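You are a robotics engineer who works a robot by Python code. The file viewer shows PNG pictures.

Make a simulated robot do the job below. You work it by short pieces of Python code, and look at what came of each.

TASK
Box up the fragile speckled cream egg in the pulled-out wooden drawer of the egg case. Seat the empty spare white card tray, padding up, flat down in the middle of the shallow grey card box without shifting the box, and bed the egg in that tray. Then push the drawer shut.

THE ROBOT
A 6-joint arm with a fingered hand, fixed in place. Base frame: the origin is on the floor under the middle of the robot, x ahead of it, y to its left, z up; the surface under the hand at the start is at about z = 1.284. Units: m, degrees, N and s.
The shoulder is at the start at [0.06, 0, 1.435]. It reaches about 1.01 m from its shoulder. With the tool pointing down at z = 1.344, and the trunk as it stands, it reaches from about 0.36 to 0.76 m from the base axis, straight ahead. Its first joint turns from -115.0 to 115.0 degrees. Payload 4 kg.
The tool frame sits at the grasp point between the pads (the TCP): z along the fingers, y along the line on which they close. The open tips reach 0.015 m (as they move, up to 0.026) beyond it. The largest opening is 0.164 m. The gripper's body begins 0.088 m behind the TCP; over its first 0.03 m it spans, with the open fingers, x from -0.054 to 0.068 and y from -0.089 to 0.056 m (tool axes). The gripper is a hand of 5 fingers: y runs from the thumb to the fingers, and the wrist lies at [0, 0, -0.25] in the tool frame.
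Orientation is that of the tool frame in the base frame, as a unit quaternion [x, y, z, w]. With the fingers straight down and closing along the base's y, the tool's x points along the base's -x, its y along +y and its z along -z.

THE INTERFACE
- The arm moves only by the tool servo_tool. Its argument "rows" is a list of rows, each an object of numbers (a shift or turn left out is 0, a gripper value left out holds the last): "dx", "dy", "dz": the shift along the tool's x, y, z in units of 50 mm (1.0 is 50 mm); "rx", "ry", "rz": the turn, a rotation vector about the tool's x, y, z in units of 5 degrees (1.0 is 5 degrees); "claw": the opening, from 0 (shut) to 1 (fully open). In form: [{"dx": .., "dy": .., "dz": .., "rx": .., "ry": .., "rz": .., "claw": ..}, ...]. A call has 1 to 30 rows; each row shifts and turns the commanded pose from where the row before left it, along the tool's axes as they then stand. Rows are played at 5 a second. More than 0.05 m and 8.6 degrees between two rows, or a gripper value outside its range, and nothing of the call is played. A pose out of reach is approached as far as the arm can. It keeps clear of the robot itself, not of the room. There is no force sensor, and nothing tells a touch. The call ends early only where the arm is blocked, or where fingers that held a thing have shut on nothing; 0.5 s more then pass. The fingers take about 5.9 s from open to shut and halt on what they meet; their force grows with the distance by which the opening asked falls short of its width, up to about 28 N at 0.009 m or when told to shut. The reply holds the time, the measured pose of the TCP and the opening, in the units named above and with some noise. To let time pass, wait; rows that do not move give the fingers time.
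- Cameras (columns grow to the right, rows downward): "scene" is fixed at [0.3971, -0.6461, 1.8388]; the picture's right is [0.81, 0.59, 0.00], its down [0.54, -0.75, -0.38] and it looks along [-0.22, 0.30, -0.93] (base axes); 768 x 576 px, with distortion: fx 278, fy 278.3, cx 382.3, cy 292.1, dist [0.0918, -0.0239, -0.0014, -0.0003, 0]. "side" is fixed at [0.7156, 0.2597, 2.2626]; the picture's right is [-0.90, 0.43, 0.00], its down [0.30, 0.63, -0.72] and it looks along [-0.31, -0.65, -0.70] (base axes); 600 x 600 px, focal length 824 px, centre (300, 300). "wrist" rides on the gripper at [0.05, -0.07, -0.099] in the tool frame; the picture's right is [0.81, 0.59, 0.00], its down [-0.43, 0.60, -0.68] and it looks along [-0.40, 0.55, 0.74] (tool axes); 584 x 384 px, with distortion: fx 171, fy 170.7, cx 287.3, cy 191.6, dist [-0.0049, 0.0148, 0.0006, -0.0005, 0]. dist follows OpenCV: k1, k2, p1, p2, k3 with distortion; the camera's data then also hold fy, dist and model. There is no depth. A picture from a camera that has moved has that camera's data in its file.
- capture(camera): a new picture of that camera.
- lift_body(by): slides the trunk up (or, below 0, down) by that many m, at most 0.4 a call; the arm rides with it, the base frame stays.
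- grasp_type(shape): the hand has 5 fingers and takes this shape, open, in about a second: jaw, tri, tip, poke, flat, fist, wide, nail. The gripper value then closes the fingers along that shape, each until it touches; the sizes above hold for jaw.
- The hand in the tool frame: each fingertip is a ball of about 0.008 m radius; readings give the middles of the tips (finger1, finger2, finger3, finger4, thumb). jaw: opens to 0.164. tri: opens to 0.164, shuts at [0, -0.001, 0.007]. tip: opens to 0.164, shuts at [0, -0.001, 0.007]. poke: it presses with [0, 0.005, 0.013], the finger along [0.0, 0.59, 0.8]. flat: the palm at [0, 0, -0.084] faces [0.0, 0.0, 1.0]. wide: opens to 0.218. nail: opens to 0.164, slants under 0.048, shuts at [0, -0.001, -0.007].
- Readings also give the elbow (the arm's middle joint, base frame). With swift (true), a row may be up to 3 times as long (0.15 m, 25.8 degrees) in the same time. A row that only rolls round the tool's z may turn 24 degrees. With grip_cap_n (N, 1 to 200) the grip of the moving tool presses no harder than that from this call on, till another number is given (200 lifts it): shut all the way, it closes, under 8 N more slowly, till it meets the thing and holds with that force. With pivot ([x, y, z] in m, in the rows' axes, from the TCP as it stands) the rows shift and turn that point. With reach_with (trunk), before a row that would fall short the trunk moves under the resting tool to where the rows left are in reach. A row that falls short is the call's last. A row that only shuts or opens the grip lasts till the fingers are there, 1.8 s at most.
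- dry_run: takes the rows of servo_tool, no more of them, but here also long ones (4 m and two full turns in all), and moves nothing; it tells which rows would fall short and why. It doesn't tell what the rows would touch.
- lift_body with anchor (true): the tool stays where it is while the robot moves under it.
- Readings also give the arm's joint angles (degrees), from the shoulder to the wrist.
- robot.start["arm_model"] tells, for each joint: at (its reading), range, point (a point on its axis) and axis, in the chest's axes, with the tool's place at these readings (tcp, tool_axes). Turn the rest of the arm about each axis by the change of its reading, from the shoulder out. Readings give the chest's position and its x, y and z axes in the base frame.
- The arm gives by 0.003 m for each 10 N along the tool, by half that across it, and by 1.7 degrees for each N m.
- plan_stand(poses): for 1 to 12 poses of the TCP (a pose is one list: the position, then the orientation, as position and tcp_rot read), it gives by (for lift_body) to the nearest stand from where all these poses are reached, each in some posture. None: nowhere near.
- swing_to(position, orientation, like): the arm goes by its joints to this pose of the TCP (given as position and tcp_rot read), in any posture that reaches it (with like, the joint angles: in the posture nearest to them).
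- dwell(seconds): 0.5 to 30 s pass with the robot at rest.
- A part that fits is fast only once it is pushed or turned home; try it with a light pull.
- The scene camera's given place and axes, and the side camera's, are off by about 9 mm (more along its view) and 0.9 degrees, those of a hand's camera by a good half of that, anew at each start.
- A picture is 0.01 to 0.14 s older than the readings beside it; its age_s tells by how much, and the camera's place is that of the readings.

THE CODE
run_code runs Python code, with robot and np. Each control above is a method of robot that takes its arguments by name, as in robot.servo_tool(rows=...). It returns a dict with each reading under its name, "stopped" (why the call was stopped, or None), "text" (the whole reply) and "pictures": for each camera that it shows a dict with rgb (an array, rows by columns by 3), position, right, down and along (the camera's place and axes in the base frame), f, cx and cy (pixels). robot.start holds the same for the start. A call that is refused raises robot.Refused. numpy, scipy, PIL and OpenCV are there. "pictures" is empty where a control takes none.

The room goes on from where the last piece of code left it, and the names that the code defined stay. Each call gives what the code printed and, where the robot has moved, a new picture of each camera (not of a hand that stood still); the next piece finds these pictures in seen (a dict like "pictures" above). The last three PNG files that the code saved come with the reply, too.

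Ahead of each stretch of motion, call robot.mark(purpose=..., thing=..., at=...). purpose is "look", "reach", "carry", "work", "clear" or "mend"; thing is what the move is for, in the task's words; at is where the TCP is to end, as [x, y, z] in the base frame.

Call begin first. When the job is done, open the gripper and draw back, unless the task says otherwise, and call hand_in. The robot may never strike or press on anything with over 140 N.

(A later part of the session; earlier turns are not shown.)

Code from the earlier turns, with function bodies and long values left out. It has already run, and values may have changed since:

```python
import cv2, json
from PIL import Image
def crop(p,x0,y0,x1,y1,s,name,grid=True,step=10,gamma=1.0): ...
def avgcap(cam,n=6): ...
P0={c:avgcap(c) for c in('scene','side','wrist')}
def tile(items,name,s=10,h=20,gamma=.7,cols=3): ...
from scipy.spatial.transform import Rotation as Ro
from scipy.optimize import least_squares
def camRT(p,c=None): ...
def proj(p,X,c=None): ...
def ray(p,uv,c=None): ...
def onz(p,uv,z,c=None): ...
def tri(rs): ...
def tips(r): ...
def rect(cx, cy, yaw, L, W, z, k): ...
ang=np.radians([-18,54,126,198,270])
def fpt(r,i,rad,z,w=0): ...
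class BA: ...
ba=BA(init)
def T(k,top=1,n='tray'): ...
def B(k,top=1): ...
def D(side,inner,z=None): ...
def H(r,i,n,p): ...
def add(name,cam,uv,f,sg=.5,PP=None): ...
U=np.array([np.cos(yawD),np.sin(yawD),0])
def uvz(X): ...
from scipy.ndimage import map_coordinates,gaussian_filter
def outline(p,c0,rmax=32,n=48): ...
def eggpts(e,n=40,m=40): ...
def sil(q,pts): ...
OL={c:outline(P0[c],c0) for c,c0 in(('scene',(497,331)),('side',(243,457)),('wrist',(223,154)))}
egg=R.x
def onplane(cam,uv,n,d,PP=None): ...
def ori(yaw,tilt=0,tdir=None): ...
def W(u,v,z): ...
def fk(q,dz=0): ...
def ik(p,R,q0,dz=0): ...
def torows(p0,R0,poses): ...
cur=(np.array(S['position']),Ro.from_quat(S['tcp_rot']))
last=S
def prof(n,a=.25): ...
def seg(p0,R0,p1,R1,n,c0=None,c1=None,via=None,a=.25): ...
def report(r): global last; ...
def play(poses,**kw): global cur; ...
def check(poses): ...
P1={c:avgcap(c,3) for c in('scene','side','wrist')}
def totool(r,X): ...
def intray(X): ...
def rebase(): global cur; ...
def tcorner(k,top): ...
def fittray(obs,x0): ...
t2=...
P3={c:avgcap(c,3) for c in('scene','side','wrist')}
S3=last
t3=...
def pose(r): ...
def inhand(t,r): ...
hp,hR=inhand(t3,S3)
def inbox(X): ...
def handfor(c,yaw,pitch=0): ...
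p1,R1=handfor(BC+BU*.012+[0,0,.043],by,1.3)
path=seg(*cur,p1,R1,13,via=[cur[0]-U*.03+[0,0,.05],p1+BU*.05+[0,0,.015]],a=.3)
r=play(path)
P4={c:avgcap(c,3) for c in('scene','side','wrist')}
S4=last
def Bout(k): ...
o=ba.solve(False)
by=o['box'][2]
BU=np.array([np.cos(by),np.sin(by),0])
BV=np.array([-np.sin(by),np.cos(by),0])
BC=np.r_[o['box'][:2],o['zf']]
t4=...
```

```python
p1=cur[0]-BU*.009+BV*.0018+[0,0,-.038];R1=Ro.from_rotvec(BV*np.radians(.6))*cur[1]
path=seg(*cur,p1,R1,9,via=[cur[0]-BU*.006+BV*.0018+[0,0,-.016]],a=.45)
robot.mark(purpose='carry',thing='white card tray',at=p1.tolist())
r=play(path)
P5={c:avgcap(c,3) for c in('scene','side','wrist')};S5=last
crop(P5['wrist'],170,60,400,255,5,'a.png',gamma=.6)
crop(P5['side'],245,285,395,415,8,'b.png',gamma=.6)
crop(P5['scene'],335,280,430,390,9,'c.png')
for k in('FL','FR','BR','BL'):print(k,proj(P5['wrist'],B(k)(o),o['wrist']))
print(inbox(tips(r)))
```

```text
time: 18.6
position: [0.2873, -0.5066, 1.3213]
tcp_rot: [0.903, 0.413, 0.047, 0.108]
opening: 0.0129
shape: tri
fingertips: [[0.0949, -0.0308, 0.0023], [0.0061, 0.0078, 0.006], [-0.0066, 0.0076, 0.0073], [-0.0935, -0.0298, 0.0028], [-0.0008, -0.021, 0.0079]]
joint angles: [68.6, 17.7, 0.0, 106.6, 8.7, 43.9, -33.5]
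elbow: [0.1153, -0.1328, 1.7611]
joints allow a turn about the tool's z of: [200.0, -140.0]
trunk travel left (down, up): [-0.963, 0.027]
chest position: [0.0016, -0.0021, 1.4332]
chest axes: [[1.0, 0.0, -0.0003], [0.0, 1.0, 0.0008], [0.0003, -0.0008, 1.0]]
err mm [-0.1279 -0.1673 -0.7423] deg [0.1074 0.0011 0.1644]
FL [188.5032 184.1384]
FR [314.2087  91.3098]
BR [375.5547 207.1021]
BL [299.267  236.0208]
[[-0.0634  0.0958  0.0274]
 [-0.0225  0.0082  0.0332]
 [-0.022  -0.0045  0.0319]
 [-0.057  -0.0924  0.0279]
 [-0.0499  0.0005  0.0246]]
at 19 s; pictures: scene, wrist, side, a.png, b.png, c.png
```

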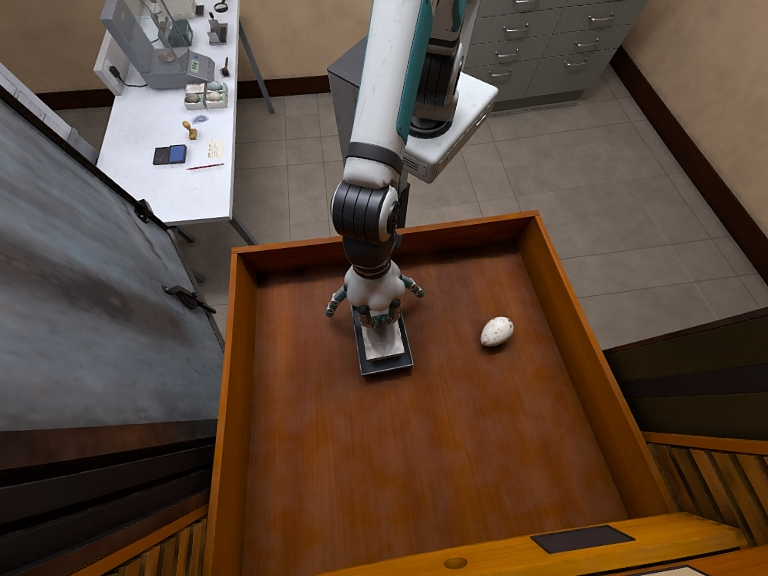

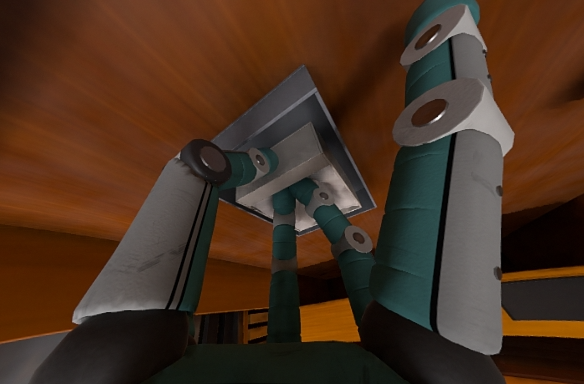

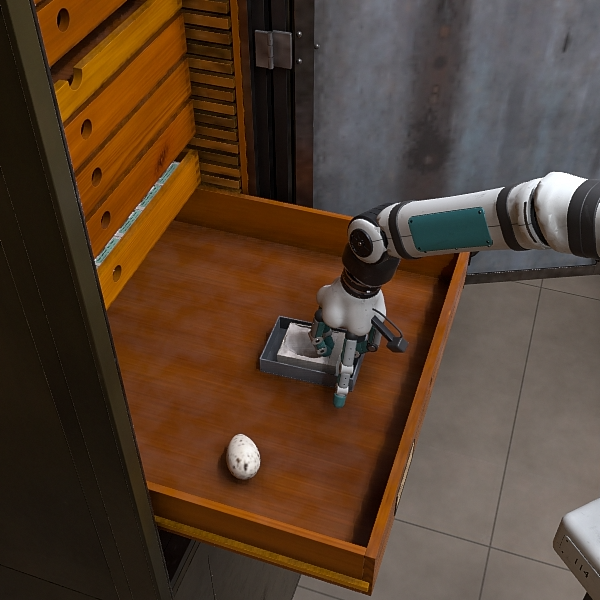

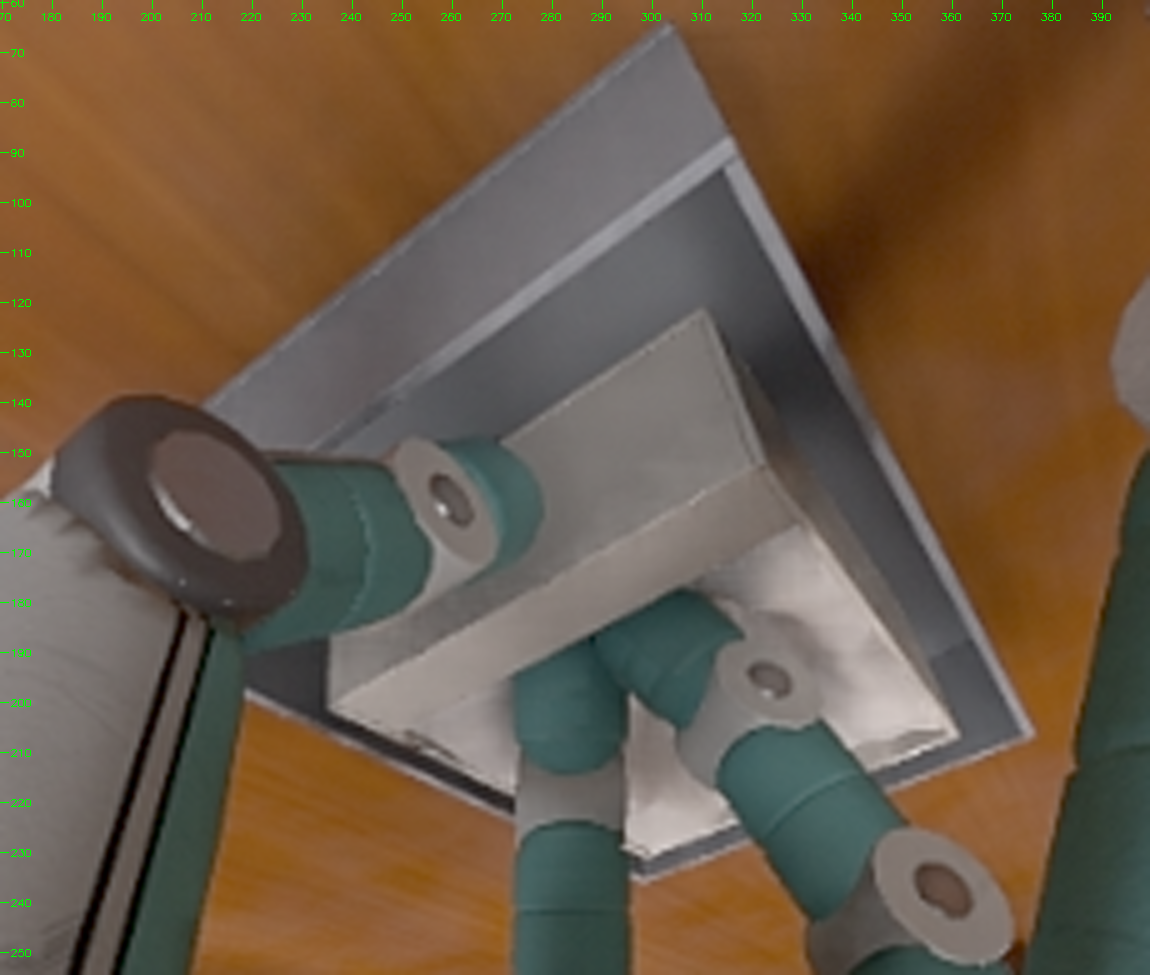

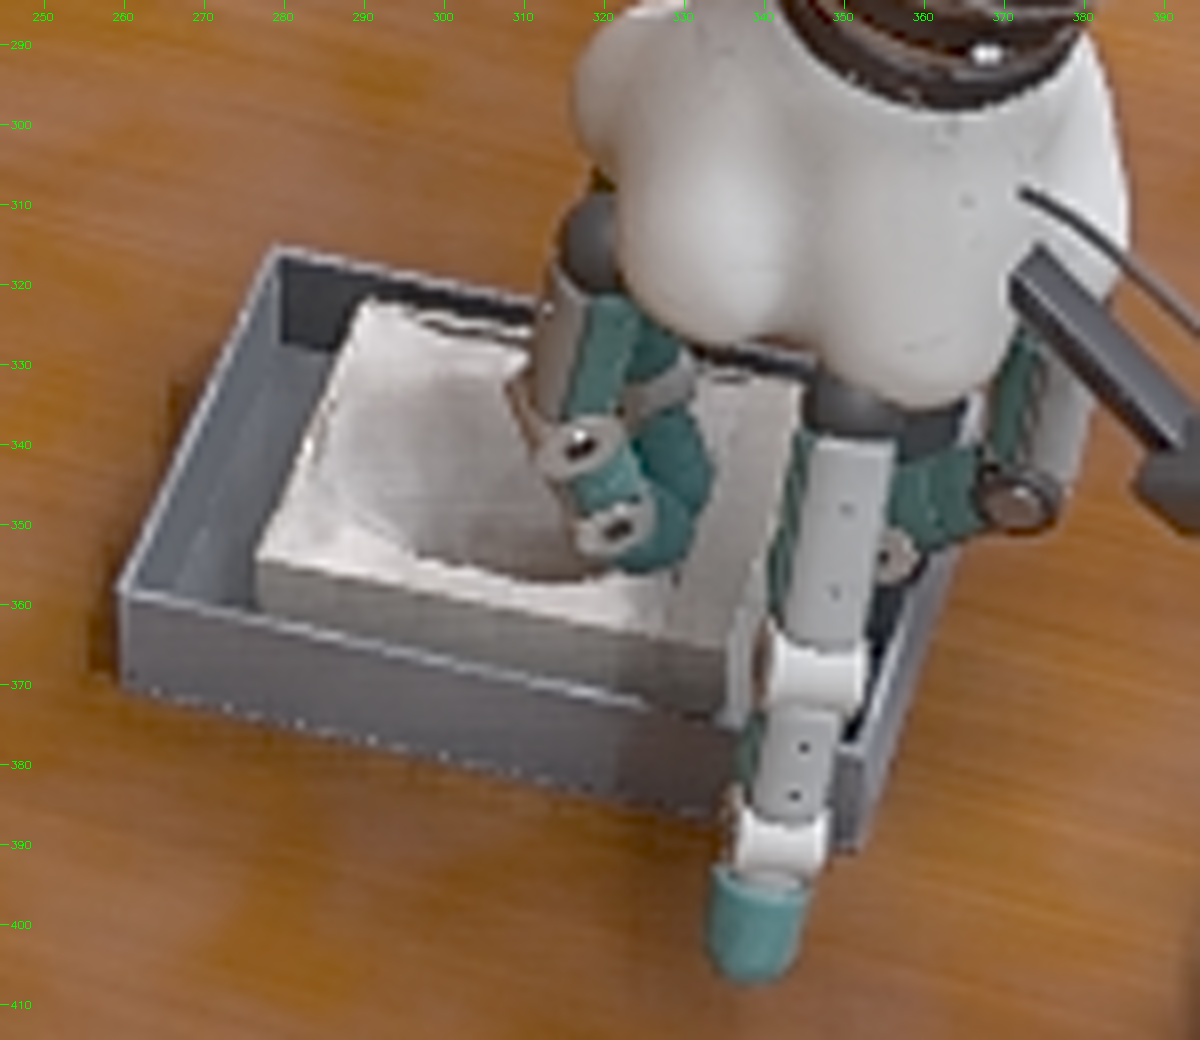

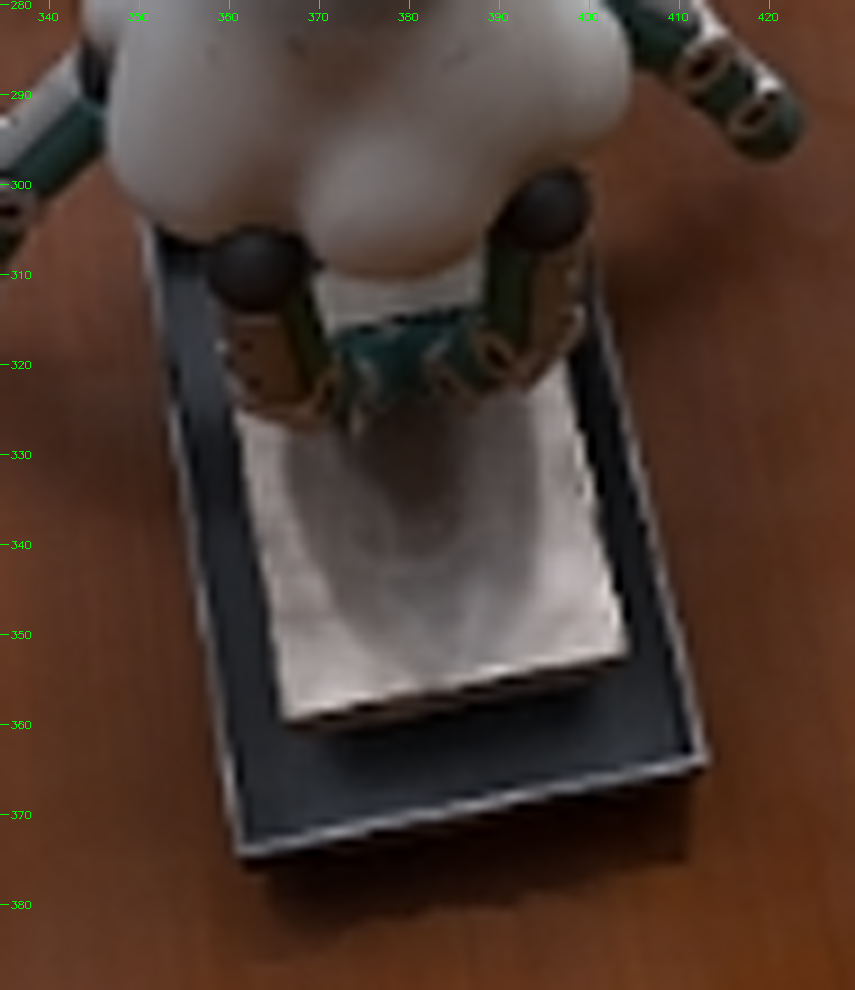

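```python
p1=cur[0]+[0,0,-.001]
robot.mark(purpose='clear',thing='white card tray',at=p1.tolist())
r=play([(p1,cur[1],None),(p1,cur[1],.165),(p1,cur[1],.165)])
P6={c:avgcap(c,3) for c in('scene','side','wrist')};S6=last
crop(P6['wrist'],170,60,400,255,5,'a.png',gamma=.6)
crop(P6['side'],245,285,395,415,8,'b.png',gamma=.6)
print(inbox(tips(r)))
f=lambda e:np.concatenate([sil(proj(P0[c],eggpts(e),o[c]),OL[c]) for c in OL])
R=least_squares(f,egg,x_scale=[.01,.01,.01,1,1,.01,.01,1],loss='soft_l1',f_scale=.4);egg=R.x
print('egg',egg,np.degrees(egg[3:5]),eggpts(egg)[:,2].min())
```

```text
time: 20.5
position: [0.2874, -0.5063, 1.3202]
tcp_rot: [0.903, 0.413, 0.047, 0.108]
opening: 0.0297
shape: tri
fingertips: [[0.1087, -0.0367, -0.0076], [0.0112, 0.018, 0.0057], [-0.013, 0.017, 0.0054], [-0.1119, -0.0356, -0.0106], [0.0002, -0.0237, 0.0066]]
joint angles: [68.5, 17.7, 0.0, 106.6, 8.7, 43.8, -33.4]
elbow: [0.1153, -0.1328, 1.7611]
joints allow a turn about the tool's z of: [200.0, -140.0]
trunk travel left (down, up): [-0.963, 0.027]
chest position: [0.0016, -0.0021, 1.4332]
chest axes: [[1.0, 0.0, -0.0003], [0.0, 1.0, 0.0008], [0.0003, -0.0008, 1.0]]
err mm [-0.0279  0.1327 -0.8423] deg [0.1074 0.0011 0.1644]
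[[-0.072   0.1097  0.0345]
 [-0.0129  0.0139  0.0348]
 [-0.0133 -0.0103  0.0349]
 [-0.0653 -0.1107  0.0386]
 [-0.0529  0.0017  0.0242]]
egg [ 0.4912 -0.3924  1.3072 -1.813   0.0605  0.0363  0.0224  0.2076] [-103.8772    3.4684] 1.2846609510576965
at 21 s; pictures: scene, wrist, side, a.png, b.png
```

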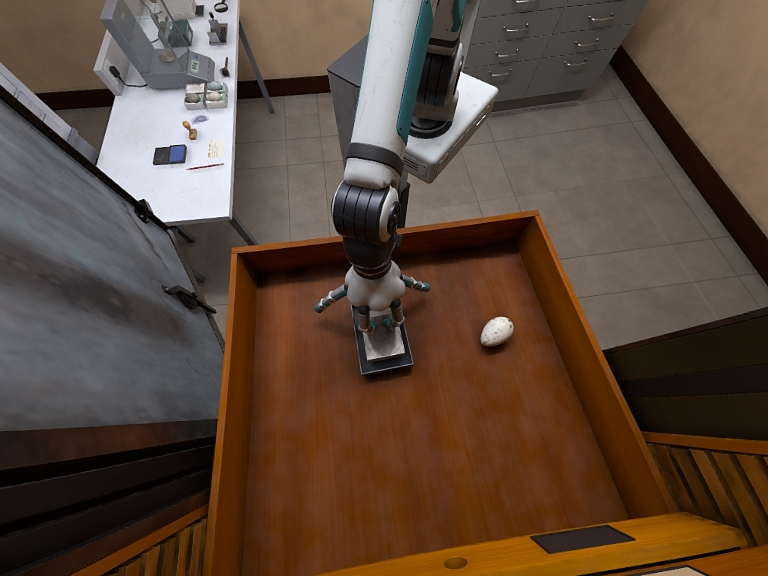

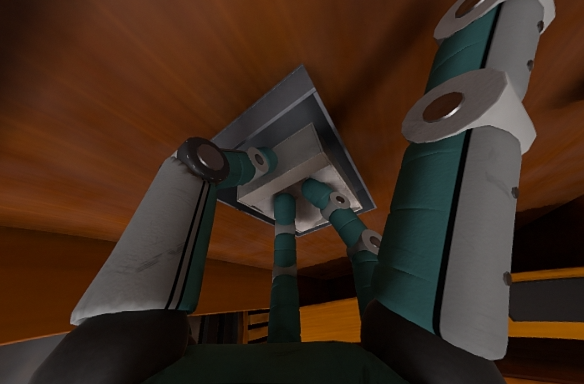

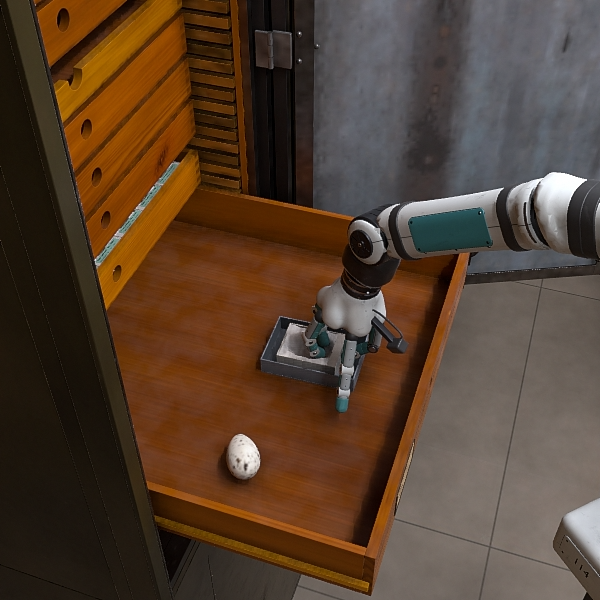

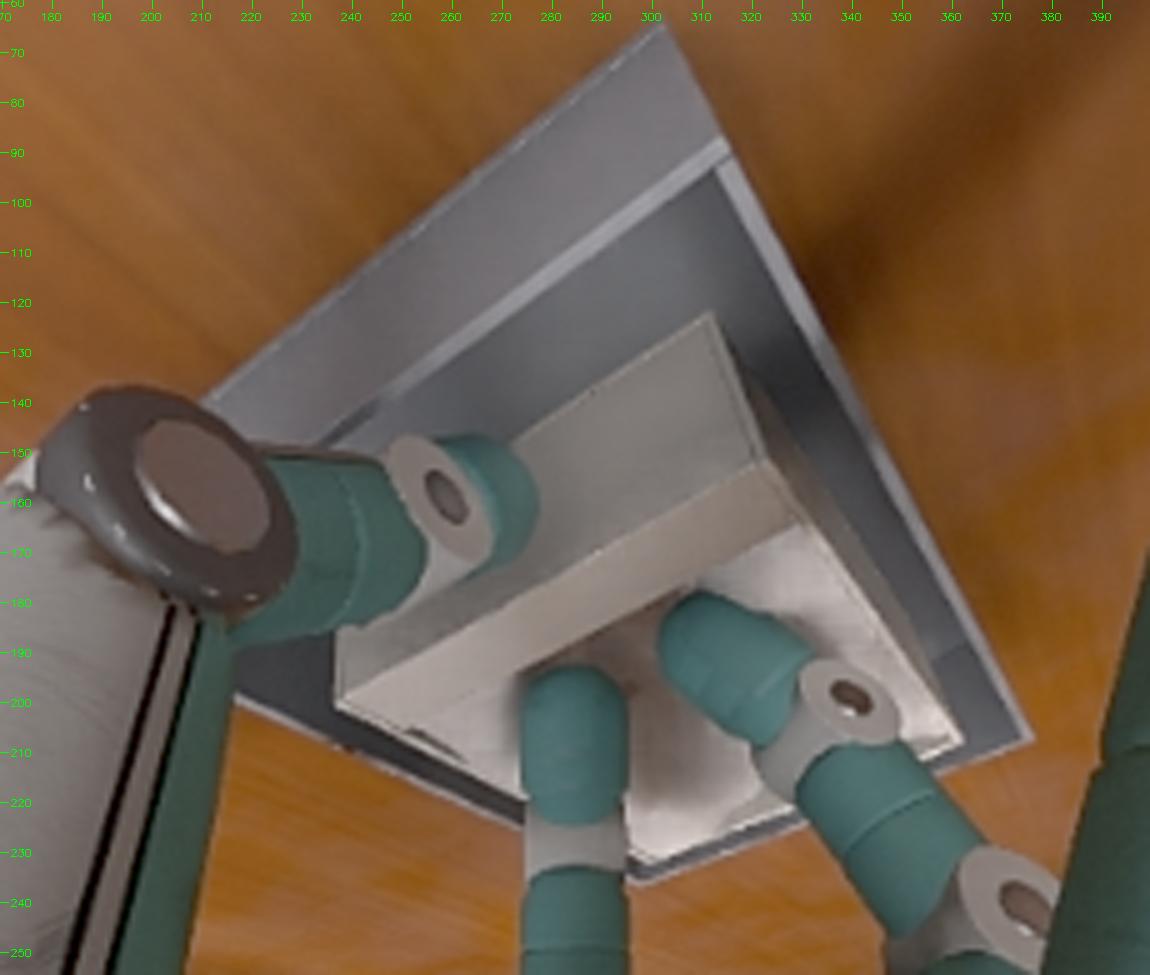

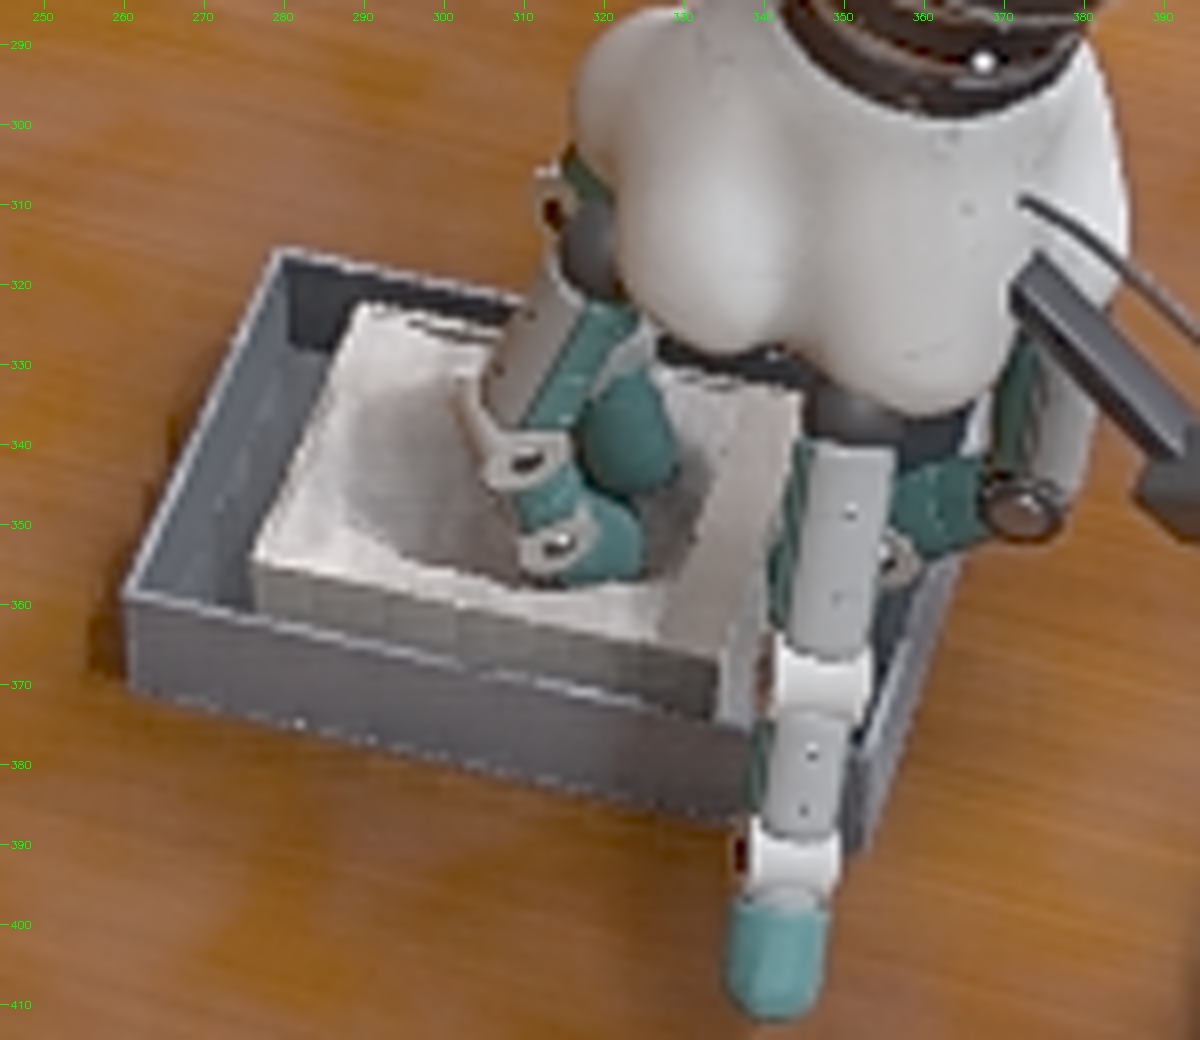

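```python
from scipy.spatial import cKDTree
def egggrasp(egg,up=.008):
    EP=eggpts(egg,200,200);kd=cKDTree(EP);Re=ori(np.degrees(egg[3])+90)
    def tp(x): return np.array([np.r_[x[:2],egg[2]+up+.006]+Re.apply([x[2]*np.cos(ang[i]),x[2]*np.sin(ang[i]),.006]) for i in(1,2,4)])
    R=least_squares(lambda x:kd.query(tp(x))[0]-.008,[egg[0],egg[1],.031],x_scale=.01,diff_step=1e-4)
    q=tp(R.x);c=EP[kd.query(q)[1]];p=np.r_[R.x[:2],egg[2]+up+.006]
    print('r',R.x[2],'egg centre in tool',Re.inv().apply(egg[:3]-p),'normals',Re.inv().apply((q-c)/.008).round(2).tolist())
    return p,Re
pe,Re=egggrasp(egg)
pre=pe+[0,0,.045]
up1=cur[0]+BU*.001+[0,0,.006];up2=cur[0]+BU*.0015+[0,0,.02]
path=[(up1,cur[1],None),(up2,cur[1],None)]
s2=seg(up2,cur[1],pre,Re,13,.165,.42,via=[up2+[0,0,.075],pre+[0,0,.045]],a=.2)
path+=s2
for p,R,c in path: print(inbox(p+R.apply([0,-.025,.007])).round(3),end=' ')
check(path)
robot.mark(purpose='reach',thing='speckled cream egg',at=pre.tolist())
r=play(path)
P7={c:avgcap(c,3) for c in('scene','side','wrist')};S7=last
crop(P7['wrist'],190,90,390,270,5,'a.png',gamma=.7)
crop(P7['side'],250,305,380,400,8,'b.png')
crop(P7['scene'],335,280,430,390,9,'c.png')
```

```text
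r 0.031332736074366124 egg centre in tool [-0.0061 -0.0014  0.014 ] normals [[0.4, 0.89, -0.21], [-0.32, 0.9, -0.28], [-0.01, -0.97, -0.24]]
[-0.053  0.001  0.03 ] [-0.052  0.001  0.044] [-0.052  0.001  0.048] [-0.052  0.004  0.06 ] [-0.048  0.016  0.076] [-0.041  0.037  0.089] [-0.033  0.064  0.098] [-0.023  0.094  0.103] [-0.013  0.125  0.105] [-0.003  0.156  0.104] [0.006 0.182 0.1  ] [0.012 0.203 0.093] [0.017 0.215 0.084] [0.018 0.218 0.077] [0.018 0.218 0.075] every row is in reach
fingertips at the last pose, as now bent (base frame): [[0.485, -0.272, 1.373], [0.514, -0.379, 1.359], [0.507, -0.403, 1.359], [0.432, -0.487, 1.376], [0.474, -0.382, 1.358]]
time: 24.9
position: [0.4937, -0.387, 1.3642]
tcp_rot: [0.787, 0.617, 0.0, 0.0]
opening: 0.0686
shape: tri
fingertips: [[0.1087, -0.0367, -0.0076], [0.025, 0.0337, 0.0068], [-0.0253, 0.0336, 0.0063], [-0.1119, -0.0356, -0.0106], [-0.0005, -0.0417, 0.0069]]
joint angles: [41.7, 26.3, 0.0, 86.3, 0.1, 67.4, -27.9]
elbow: [0.2041, -0.1265, 1.7339]
joints allow a turn about the tool's z of: [200.0, -140.0]
trunk travel left (down, up): [-0.963, 0.027]
chest position: [0.0016, -0.0006, 1.4352]
chest axes: [[1.0, 0.0, -0.0012], [0.0, 1.0, 0.0005], [0.0012, -0.0005, 1.0]]
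err mm [-0.313  -0.2235 -1.982 ] deg [-0.     -0.      0.0694]
at 25 s; pictures: scene, wrist, side, a.png, b.png, c.png
```

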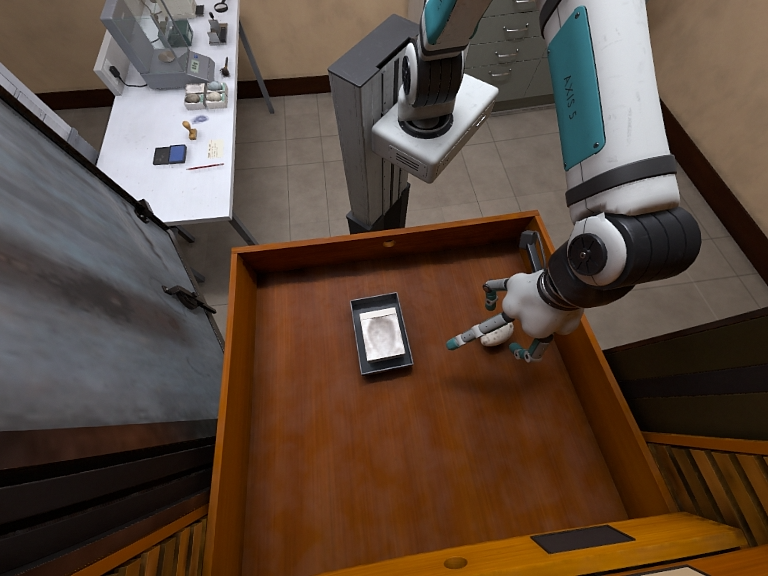

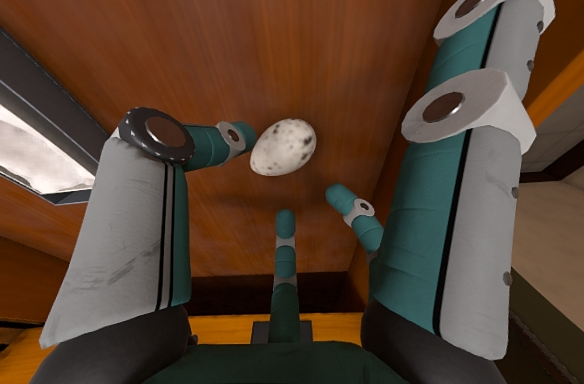

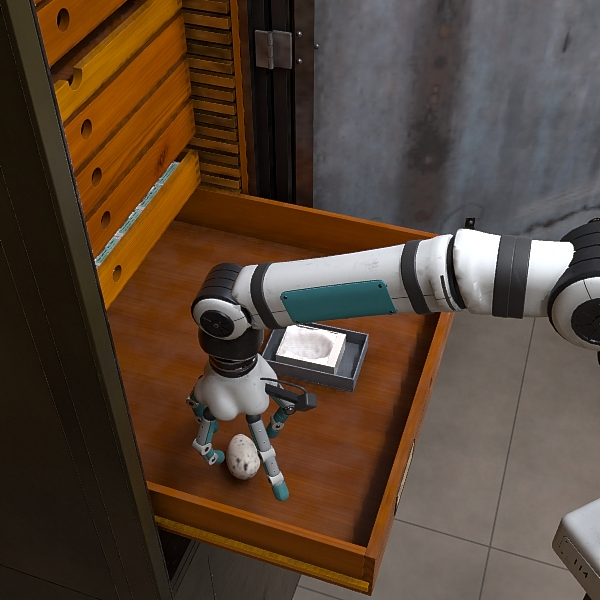

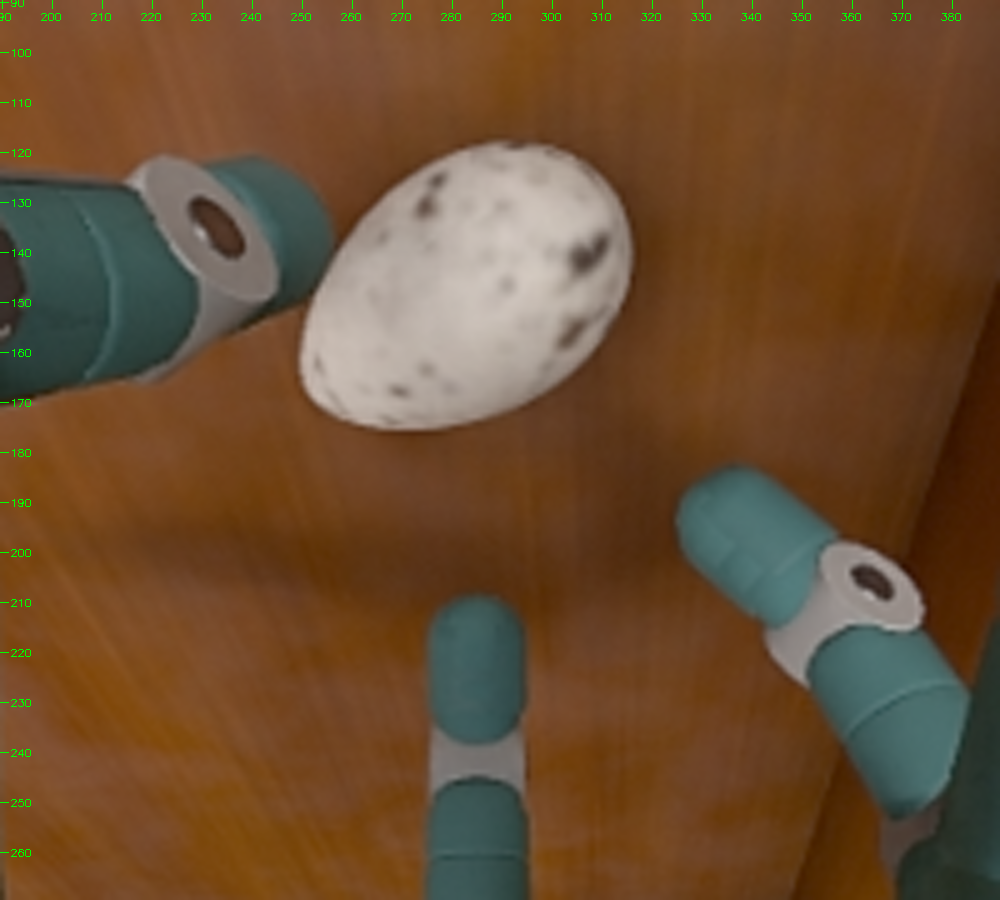

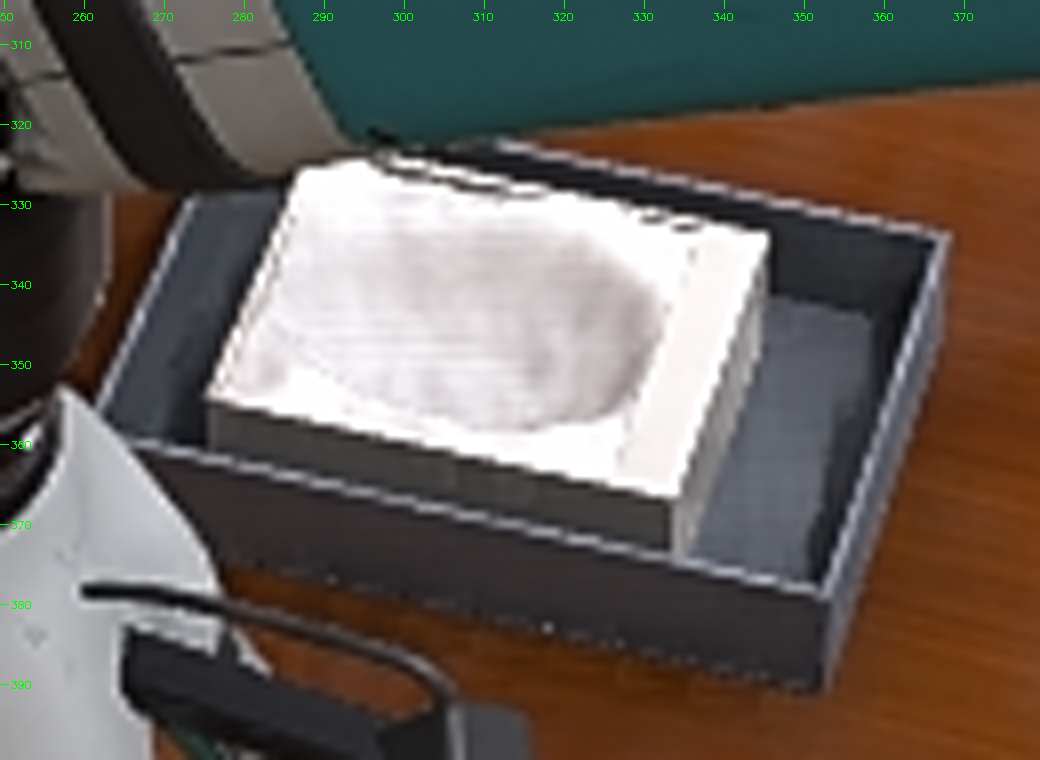

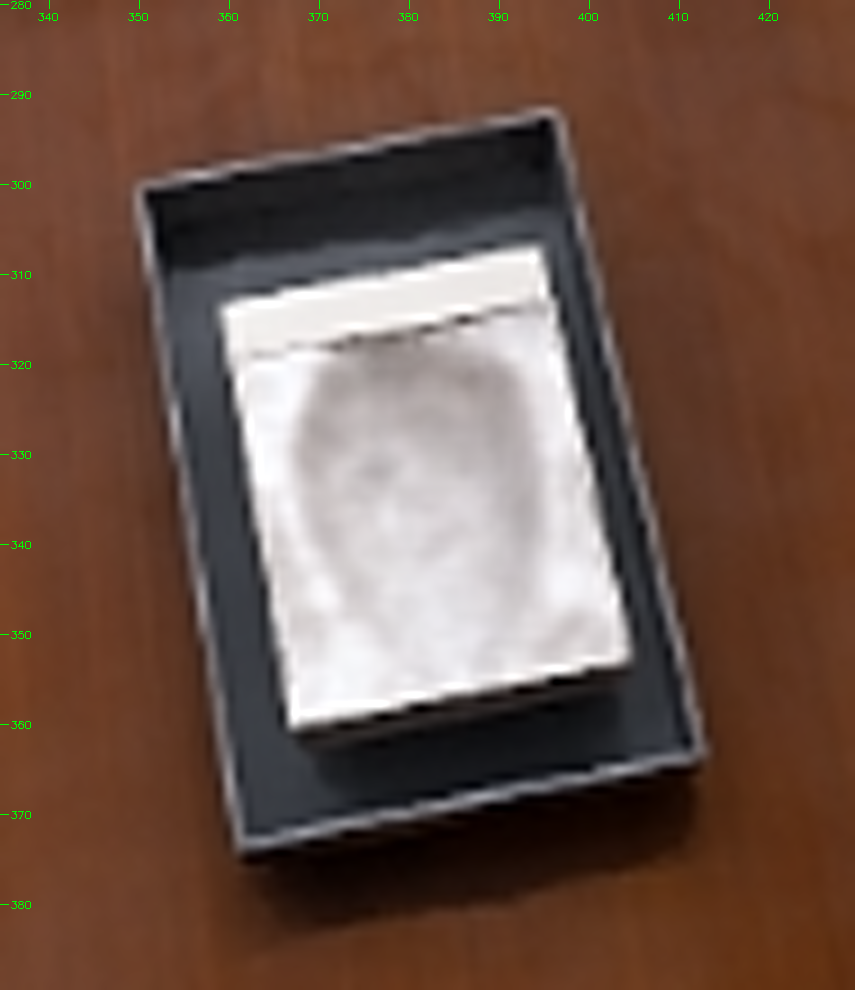

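```python
TL,TW,TH=o['tray'][3:6]
t7=fittray([(P7,'scene','FL',1,(359.1,313.3)),(P7,'scene','FR',1,(394.7,306.7)),(P7,'scene','BR',1,(404.7,353.2)),(P7,'scene','BL',1,(366.8,360.7)),
 (P7,'side','BR',1,(275.3,354.3)),(P7,'side','FL',1,(345.7,333.7)),(P7,'side','FR',1,(333.7,366.8))],np.r_[BC,by,0,0])
ob=[('scene','FL',(350,300.2)),('scene','FR',(396.2,292)),('scene','BR',(412.6,363.3)),('scene','BL',(361.3,374)),('side','FL',(367.7,334)),('side','FR',(352.8,378.4))]
bx=least_squares(lambda x:np.concatenate([proj(P7[c],rect(*x,*o['box'][3:5],BC[2]+o['box'][5],k),o[c])-uv for c,k,uv in ob]),o['box'][:3]).x
print('tray',inbox(t7[:3]),np.degrees(t7[3]-by),'box',inbox(np.r_[bx[:2],BC[2]]),np.degrees(bx[2]-by))
t0=np.r_[o['tray'][:2],o['zf'],o['tray'][2],0,0]
views=[(P0,'scene',t0),(P7,'scene',t7),(P0,'side',t0),(P7,'side',t7),(P1,'wrist',t0)]
gx,gy=np.meshgrid(np.arange(-.05,.05,.0004),np.arange(-.04,.04,.0004))
rows=[]
for h in(.004,.010,.016,.0318):
    row=[]
    for PP,c,t in views:
        X=Ro.from_euler('ZYX',t[3:]).apply(np.stack([gx,gy,gx*0+h],-1).reshape(-1,3))+t[:3];q=proj(PP[c],X,o[c])
        g=map_coordinates(PP[c]['rgb'].mean(2),q.T[::-1],order=3).reshape(gx.shape)
        m=g[60:140,70:170];row.append(np.clip((g-np.median(m))/np.median(m)*700+128,0,255))
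    rows.append(np.hstack(row))
Image.fromarray(np.vstack(rows).astype(np.uint8)).save('a.png')
OL7=outline(P7['wrist'],(284,147),44)
OL7=OL7[np.abs(sil(proj(P7['wrist'],eggpts(egg),o['wrist']),OL7))<3];print(len(OL7))
f=lambda e:np.concatenate([sil(proj(P0[c],eggpts(e),o[c]),OL[c]) for c in OL]+[sil(proj(P7['wrist'],eggpts(e),o['wrist']),OL7)])
R=least_squares(f,egg,x_scale=[.01,.01,.01,1,1,.01,.01,1],loss='soft_l1',f_scale=.4);egg=R.x
print('egg',egg,np.degrees(egg[3:5]),eggpts(egg)[:,2].min(),R.fun.std())
```

```text
tray [ 0.3139 -0.5308  1.2867] [-42.6009   0.6158   0.1275] res [-0.1 -0.1 -0.1 -0.   0.1 -0.  -0.1 -0.1 -0.2  0.  -0.1  0.1  0.1 -0. ]
tray [0.0046 0.002  0.0027] -0.08838209025495251 box [-0.0011  0.0001  0.    ] 0.08631966516277188
43
egg [ 0.4914 -0.3917  1.3069 -1.8093  0.0746  0.0365  0.0226  0.1908] [-103.6649    4.2741] 1.284340248479375 0.5970656345344073
at 25 s; pictures: a.png
```

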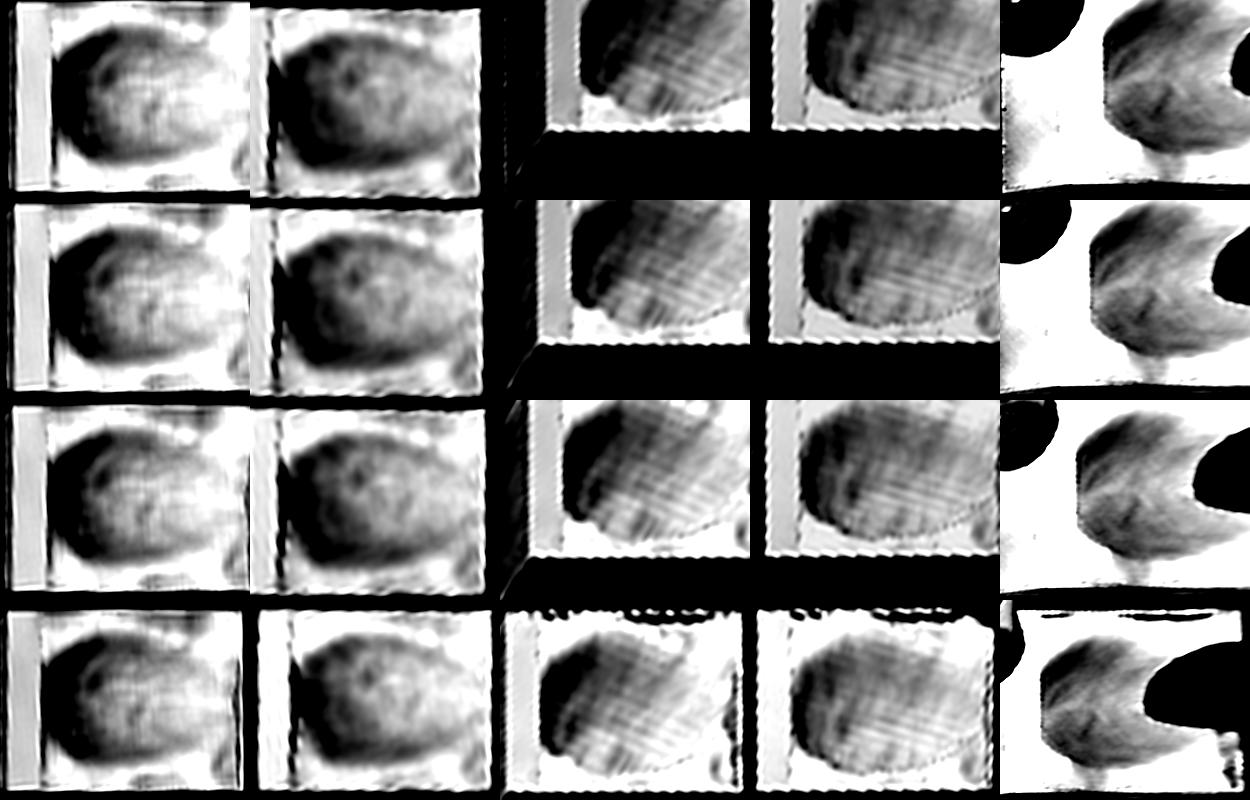

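```python
pe,Re=egggrasp(egg,.008)
off=cur[0]-np.array(last['position'])
p1=pe+off*.8
path=seg(*cur,p1,Re,7,.42,.35,a=.4)+[(p1,Re,0),(p1,Re,0)]
robot.mark(purpose='reach',thing='speckled cream egg',at=pe.tolist())
r=play(path,grip_cap_n=4)
P8={c:avgcap(c,3) for c in('scene','side','wrist')};S8=last
crop(P8['wrist'],190,90,390,270,5,'a.png',gamma=.7)
crop(P8['side'],180,395,310,525,7,'b.png',gamma=.7)
print(tips(r)-egg[:3])
```

```text
r 0.031485743532492186 egg centre in tool [-0.0058 -0.0014  0.014 ] normals [[0.37, 0.9, -0.25], [-0.28, 0.91, -0.3], [-0.04, -0.97, -0.23]]
time: 28.1
position: [0.4943, -0.3864, 1.3214]
tcp_rot: [0.787, 0.617, 0.0, 0.001]
opening: 0.041
shape: tri
fingertips: [[0.1049, -0.0337, -0.0042], [0.0174, 0.0241, 0.0067], [-0.0183, 0.0234, 0.0069], [-0.1049, -0.0336, -0.0044], [0.0007, -0.0296, 0.0071]]
joint angles: [41.7, 28.7, 0.0, 89.0, 0.1, 62.3, -27.8]
elbow: [0.2112, -0.1328, 1.7253]
joints allow a turn about the tool's z of: [200.0, -140.0]
trunk travel left (down, up): [-0.963, 0.027]
chest position: [0.0013, -0.0005, 1.4352]
chest axes: [[1.0, 0.0, -0.001], [0.0, 1.0, 0.0005], [0.001, -0.0005, 1.0]]
err mm [-0.0784 -0.1984 -1.1127] deg [-0.0901 -0.0708 -0.143 ]
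[[-0.0048  0.1152  0.0185]
 [ 0.0305  0.0164  0.0078]
 [ 0.0213 -0.0181  0.0076]
 [-0.0547 -0.0885  0.0189]
 [-0.0256  0.013   0.0073]]
at 28 s; pictures: scene, wrist, side, a.png, b.png
```

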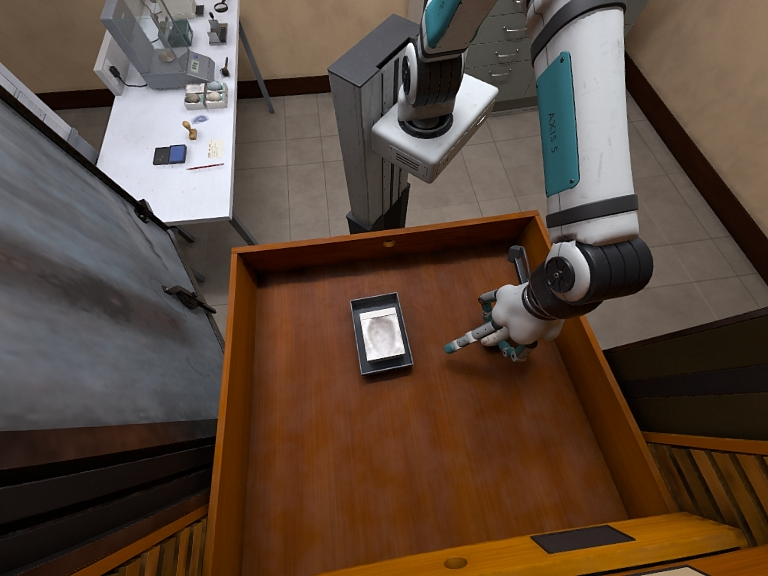

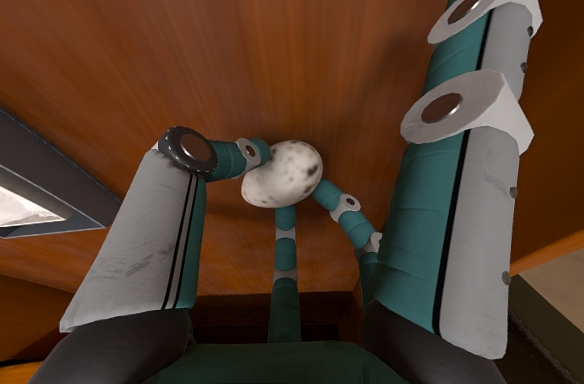

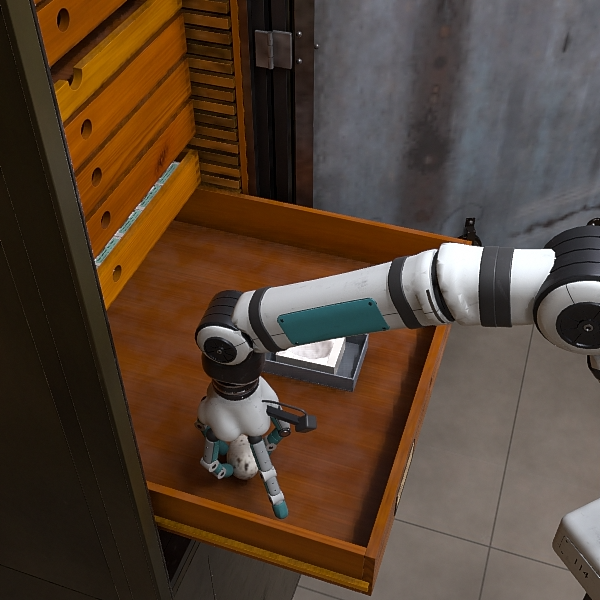

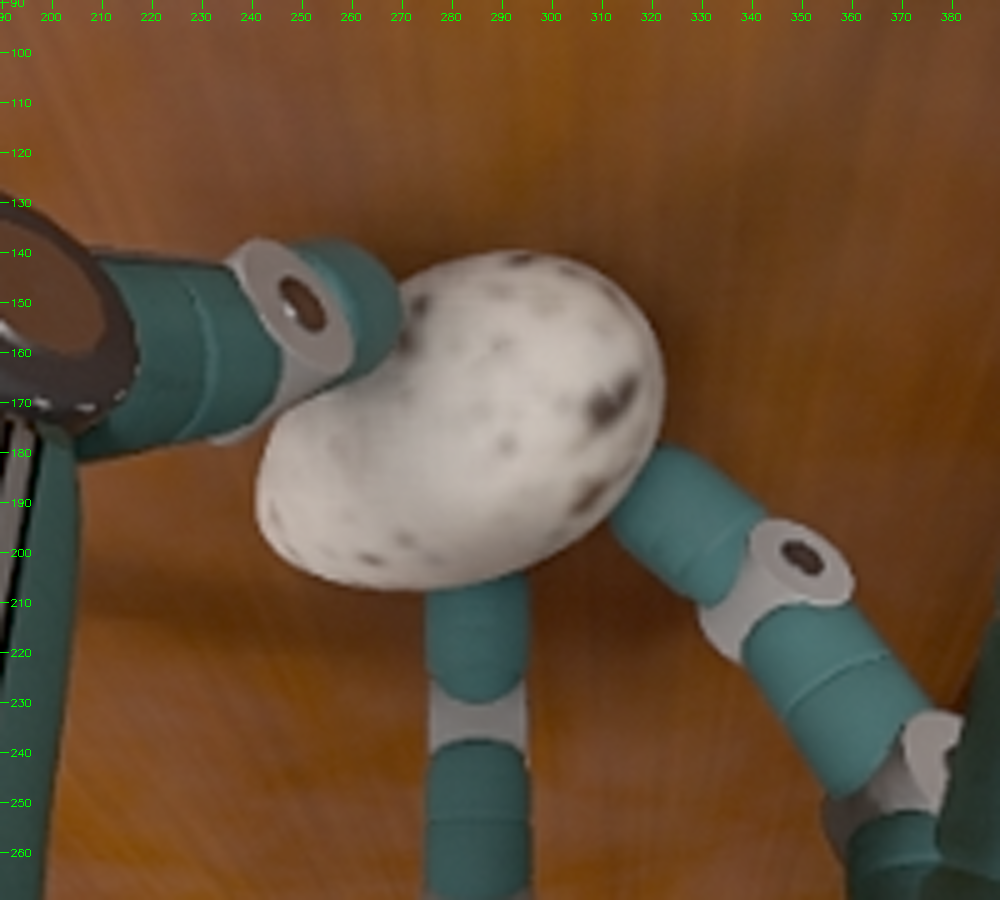

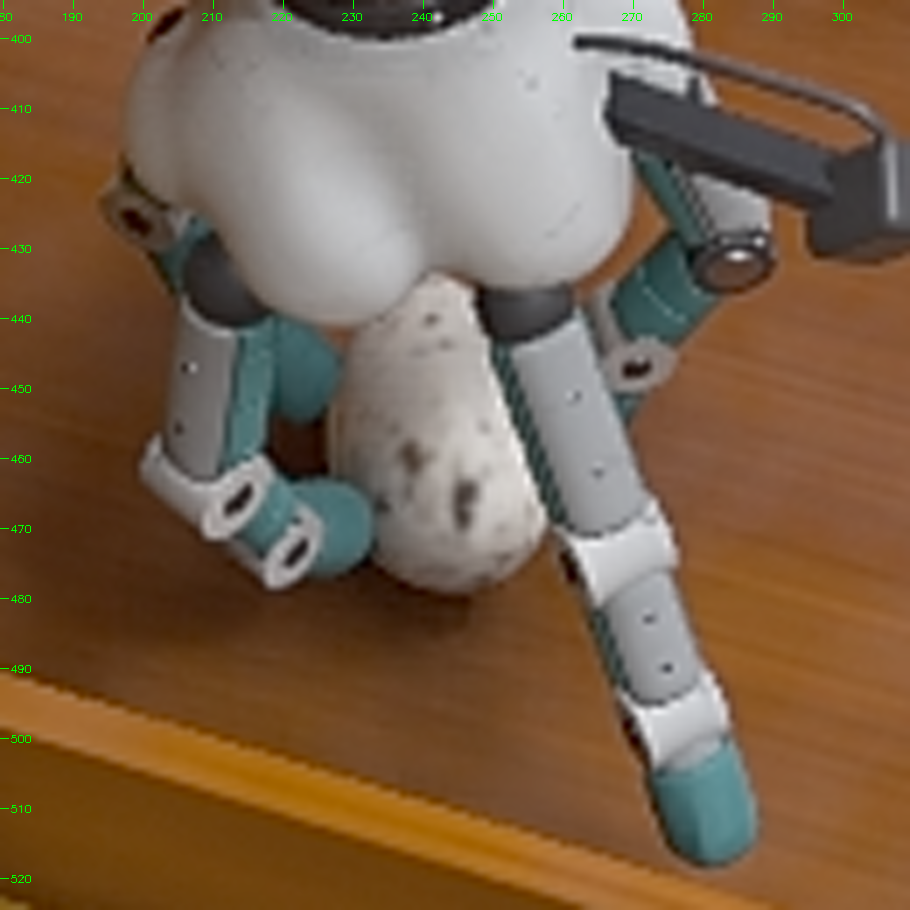

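```python
p1=cur[0]+[0,0,.007]
robot.mark(purpose='carry',thing='speckled cream egg',at=p1.tolist())
r=play(seg(*cur,p1,Re,3,a=.5))
P9={c:avgcap(c,3) for c in('wrist',)};S9=last
crop(P9['wrist'],190,90,390,270,5,'a.png',gamma=.7)
def eggshift(A,Bb):
    a=A['wrist']['rgb'].mean(2).astype(np.float32);b=Bb['wrist']['rgb'].mean(2).astype(np.float32);out=[]
    for x,y in((312,170),(294,144),(266,200)):
        t=cv2.resize(a[y-8:y+8,x-8:x+8],None,fx=8,fy=8,interpolation=cv2.INTER_CUBIC);s=cv2.resize(b[y-14:y+14,x-14:x+14],None,fx=8,fy=8,interpolation=cv2.INTER_CUBIC)
        m=cv2.matchTemplate(s,t,cv2.TM_CCOEFF_NORMED);l=cv2.minMaxLoc(m);out.append((l[3][0]/8-6,l[3][1]/8-6,round(l[1],2)))
    return out
print(eggshift(P8,P9))
```

```text
time: 28.9
position: [0.4942, -0.3858, 1.3285]
tcp_rot: [0.787, 0.617, 0.0, 0.001]
opening: 0.042
shape: tri
fingertips: [[0.098, -0.0323, -0.0008], [0.0174, 0.0241, 0.0067], [-0.0183, 0.0234, 0.0069], [-0.0986, -0.0316, 0.0002], [0.0007, -0.0296, 0.0071]]
joint angles: [41.7, 28.2, 0.0, 88.7, 0.1, 63.0, -27.8]
elbow: [0.2091, -0.1331, 1.7268]
joints allow a turn about the tool's z of: [200.0, -140.0]
trunk travel left (down, up): [-0.963, 0.027]
chest position: [0.0016, -0.0006, 1.4352]
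chest axes: [[1.0, 0.0, -0.0012], [0.0, 1.0, 0.0006], [0.0012, -0.0006, 1.0]]
err mm [-0.1784  0.4016 -1.0127] deg [-0.0901 -0.0708 -0.143 ]
[(-0.25, 0.375, 1.0), (0.125, 0.0, 1.0), (-0.375, -0.375, 0.99)]
at 29 s; pictures: scene, wrist, side, a.png
```

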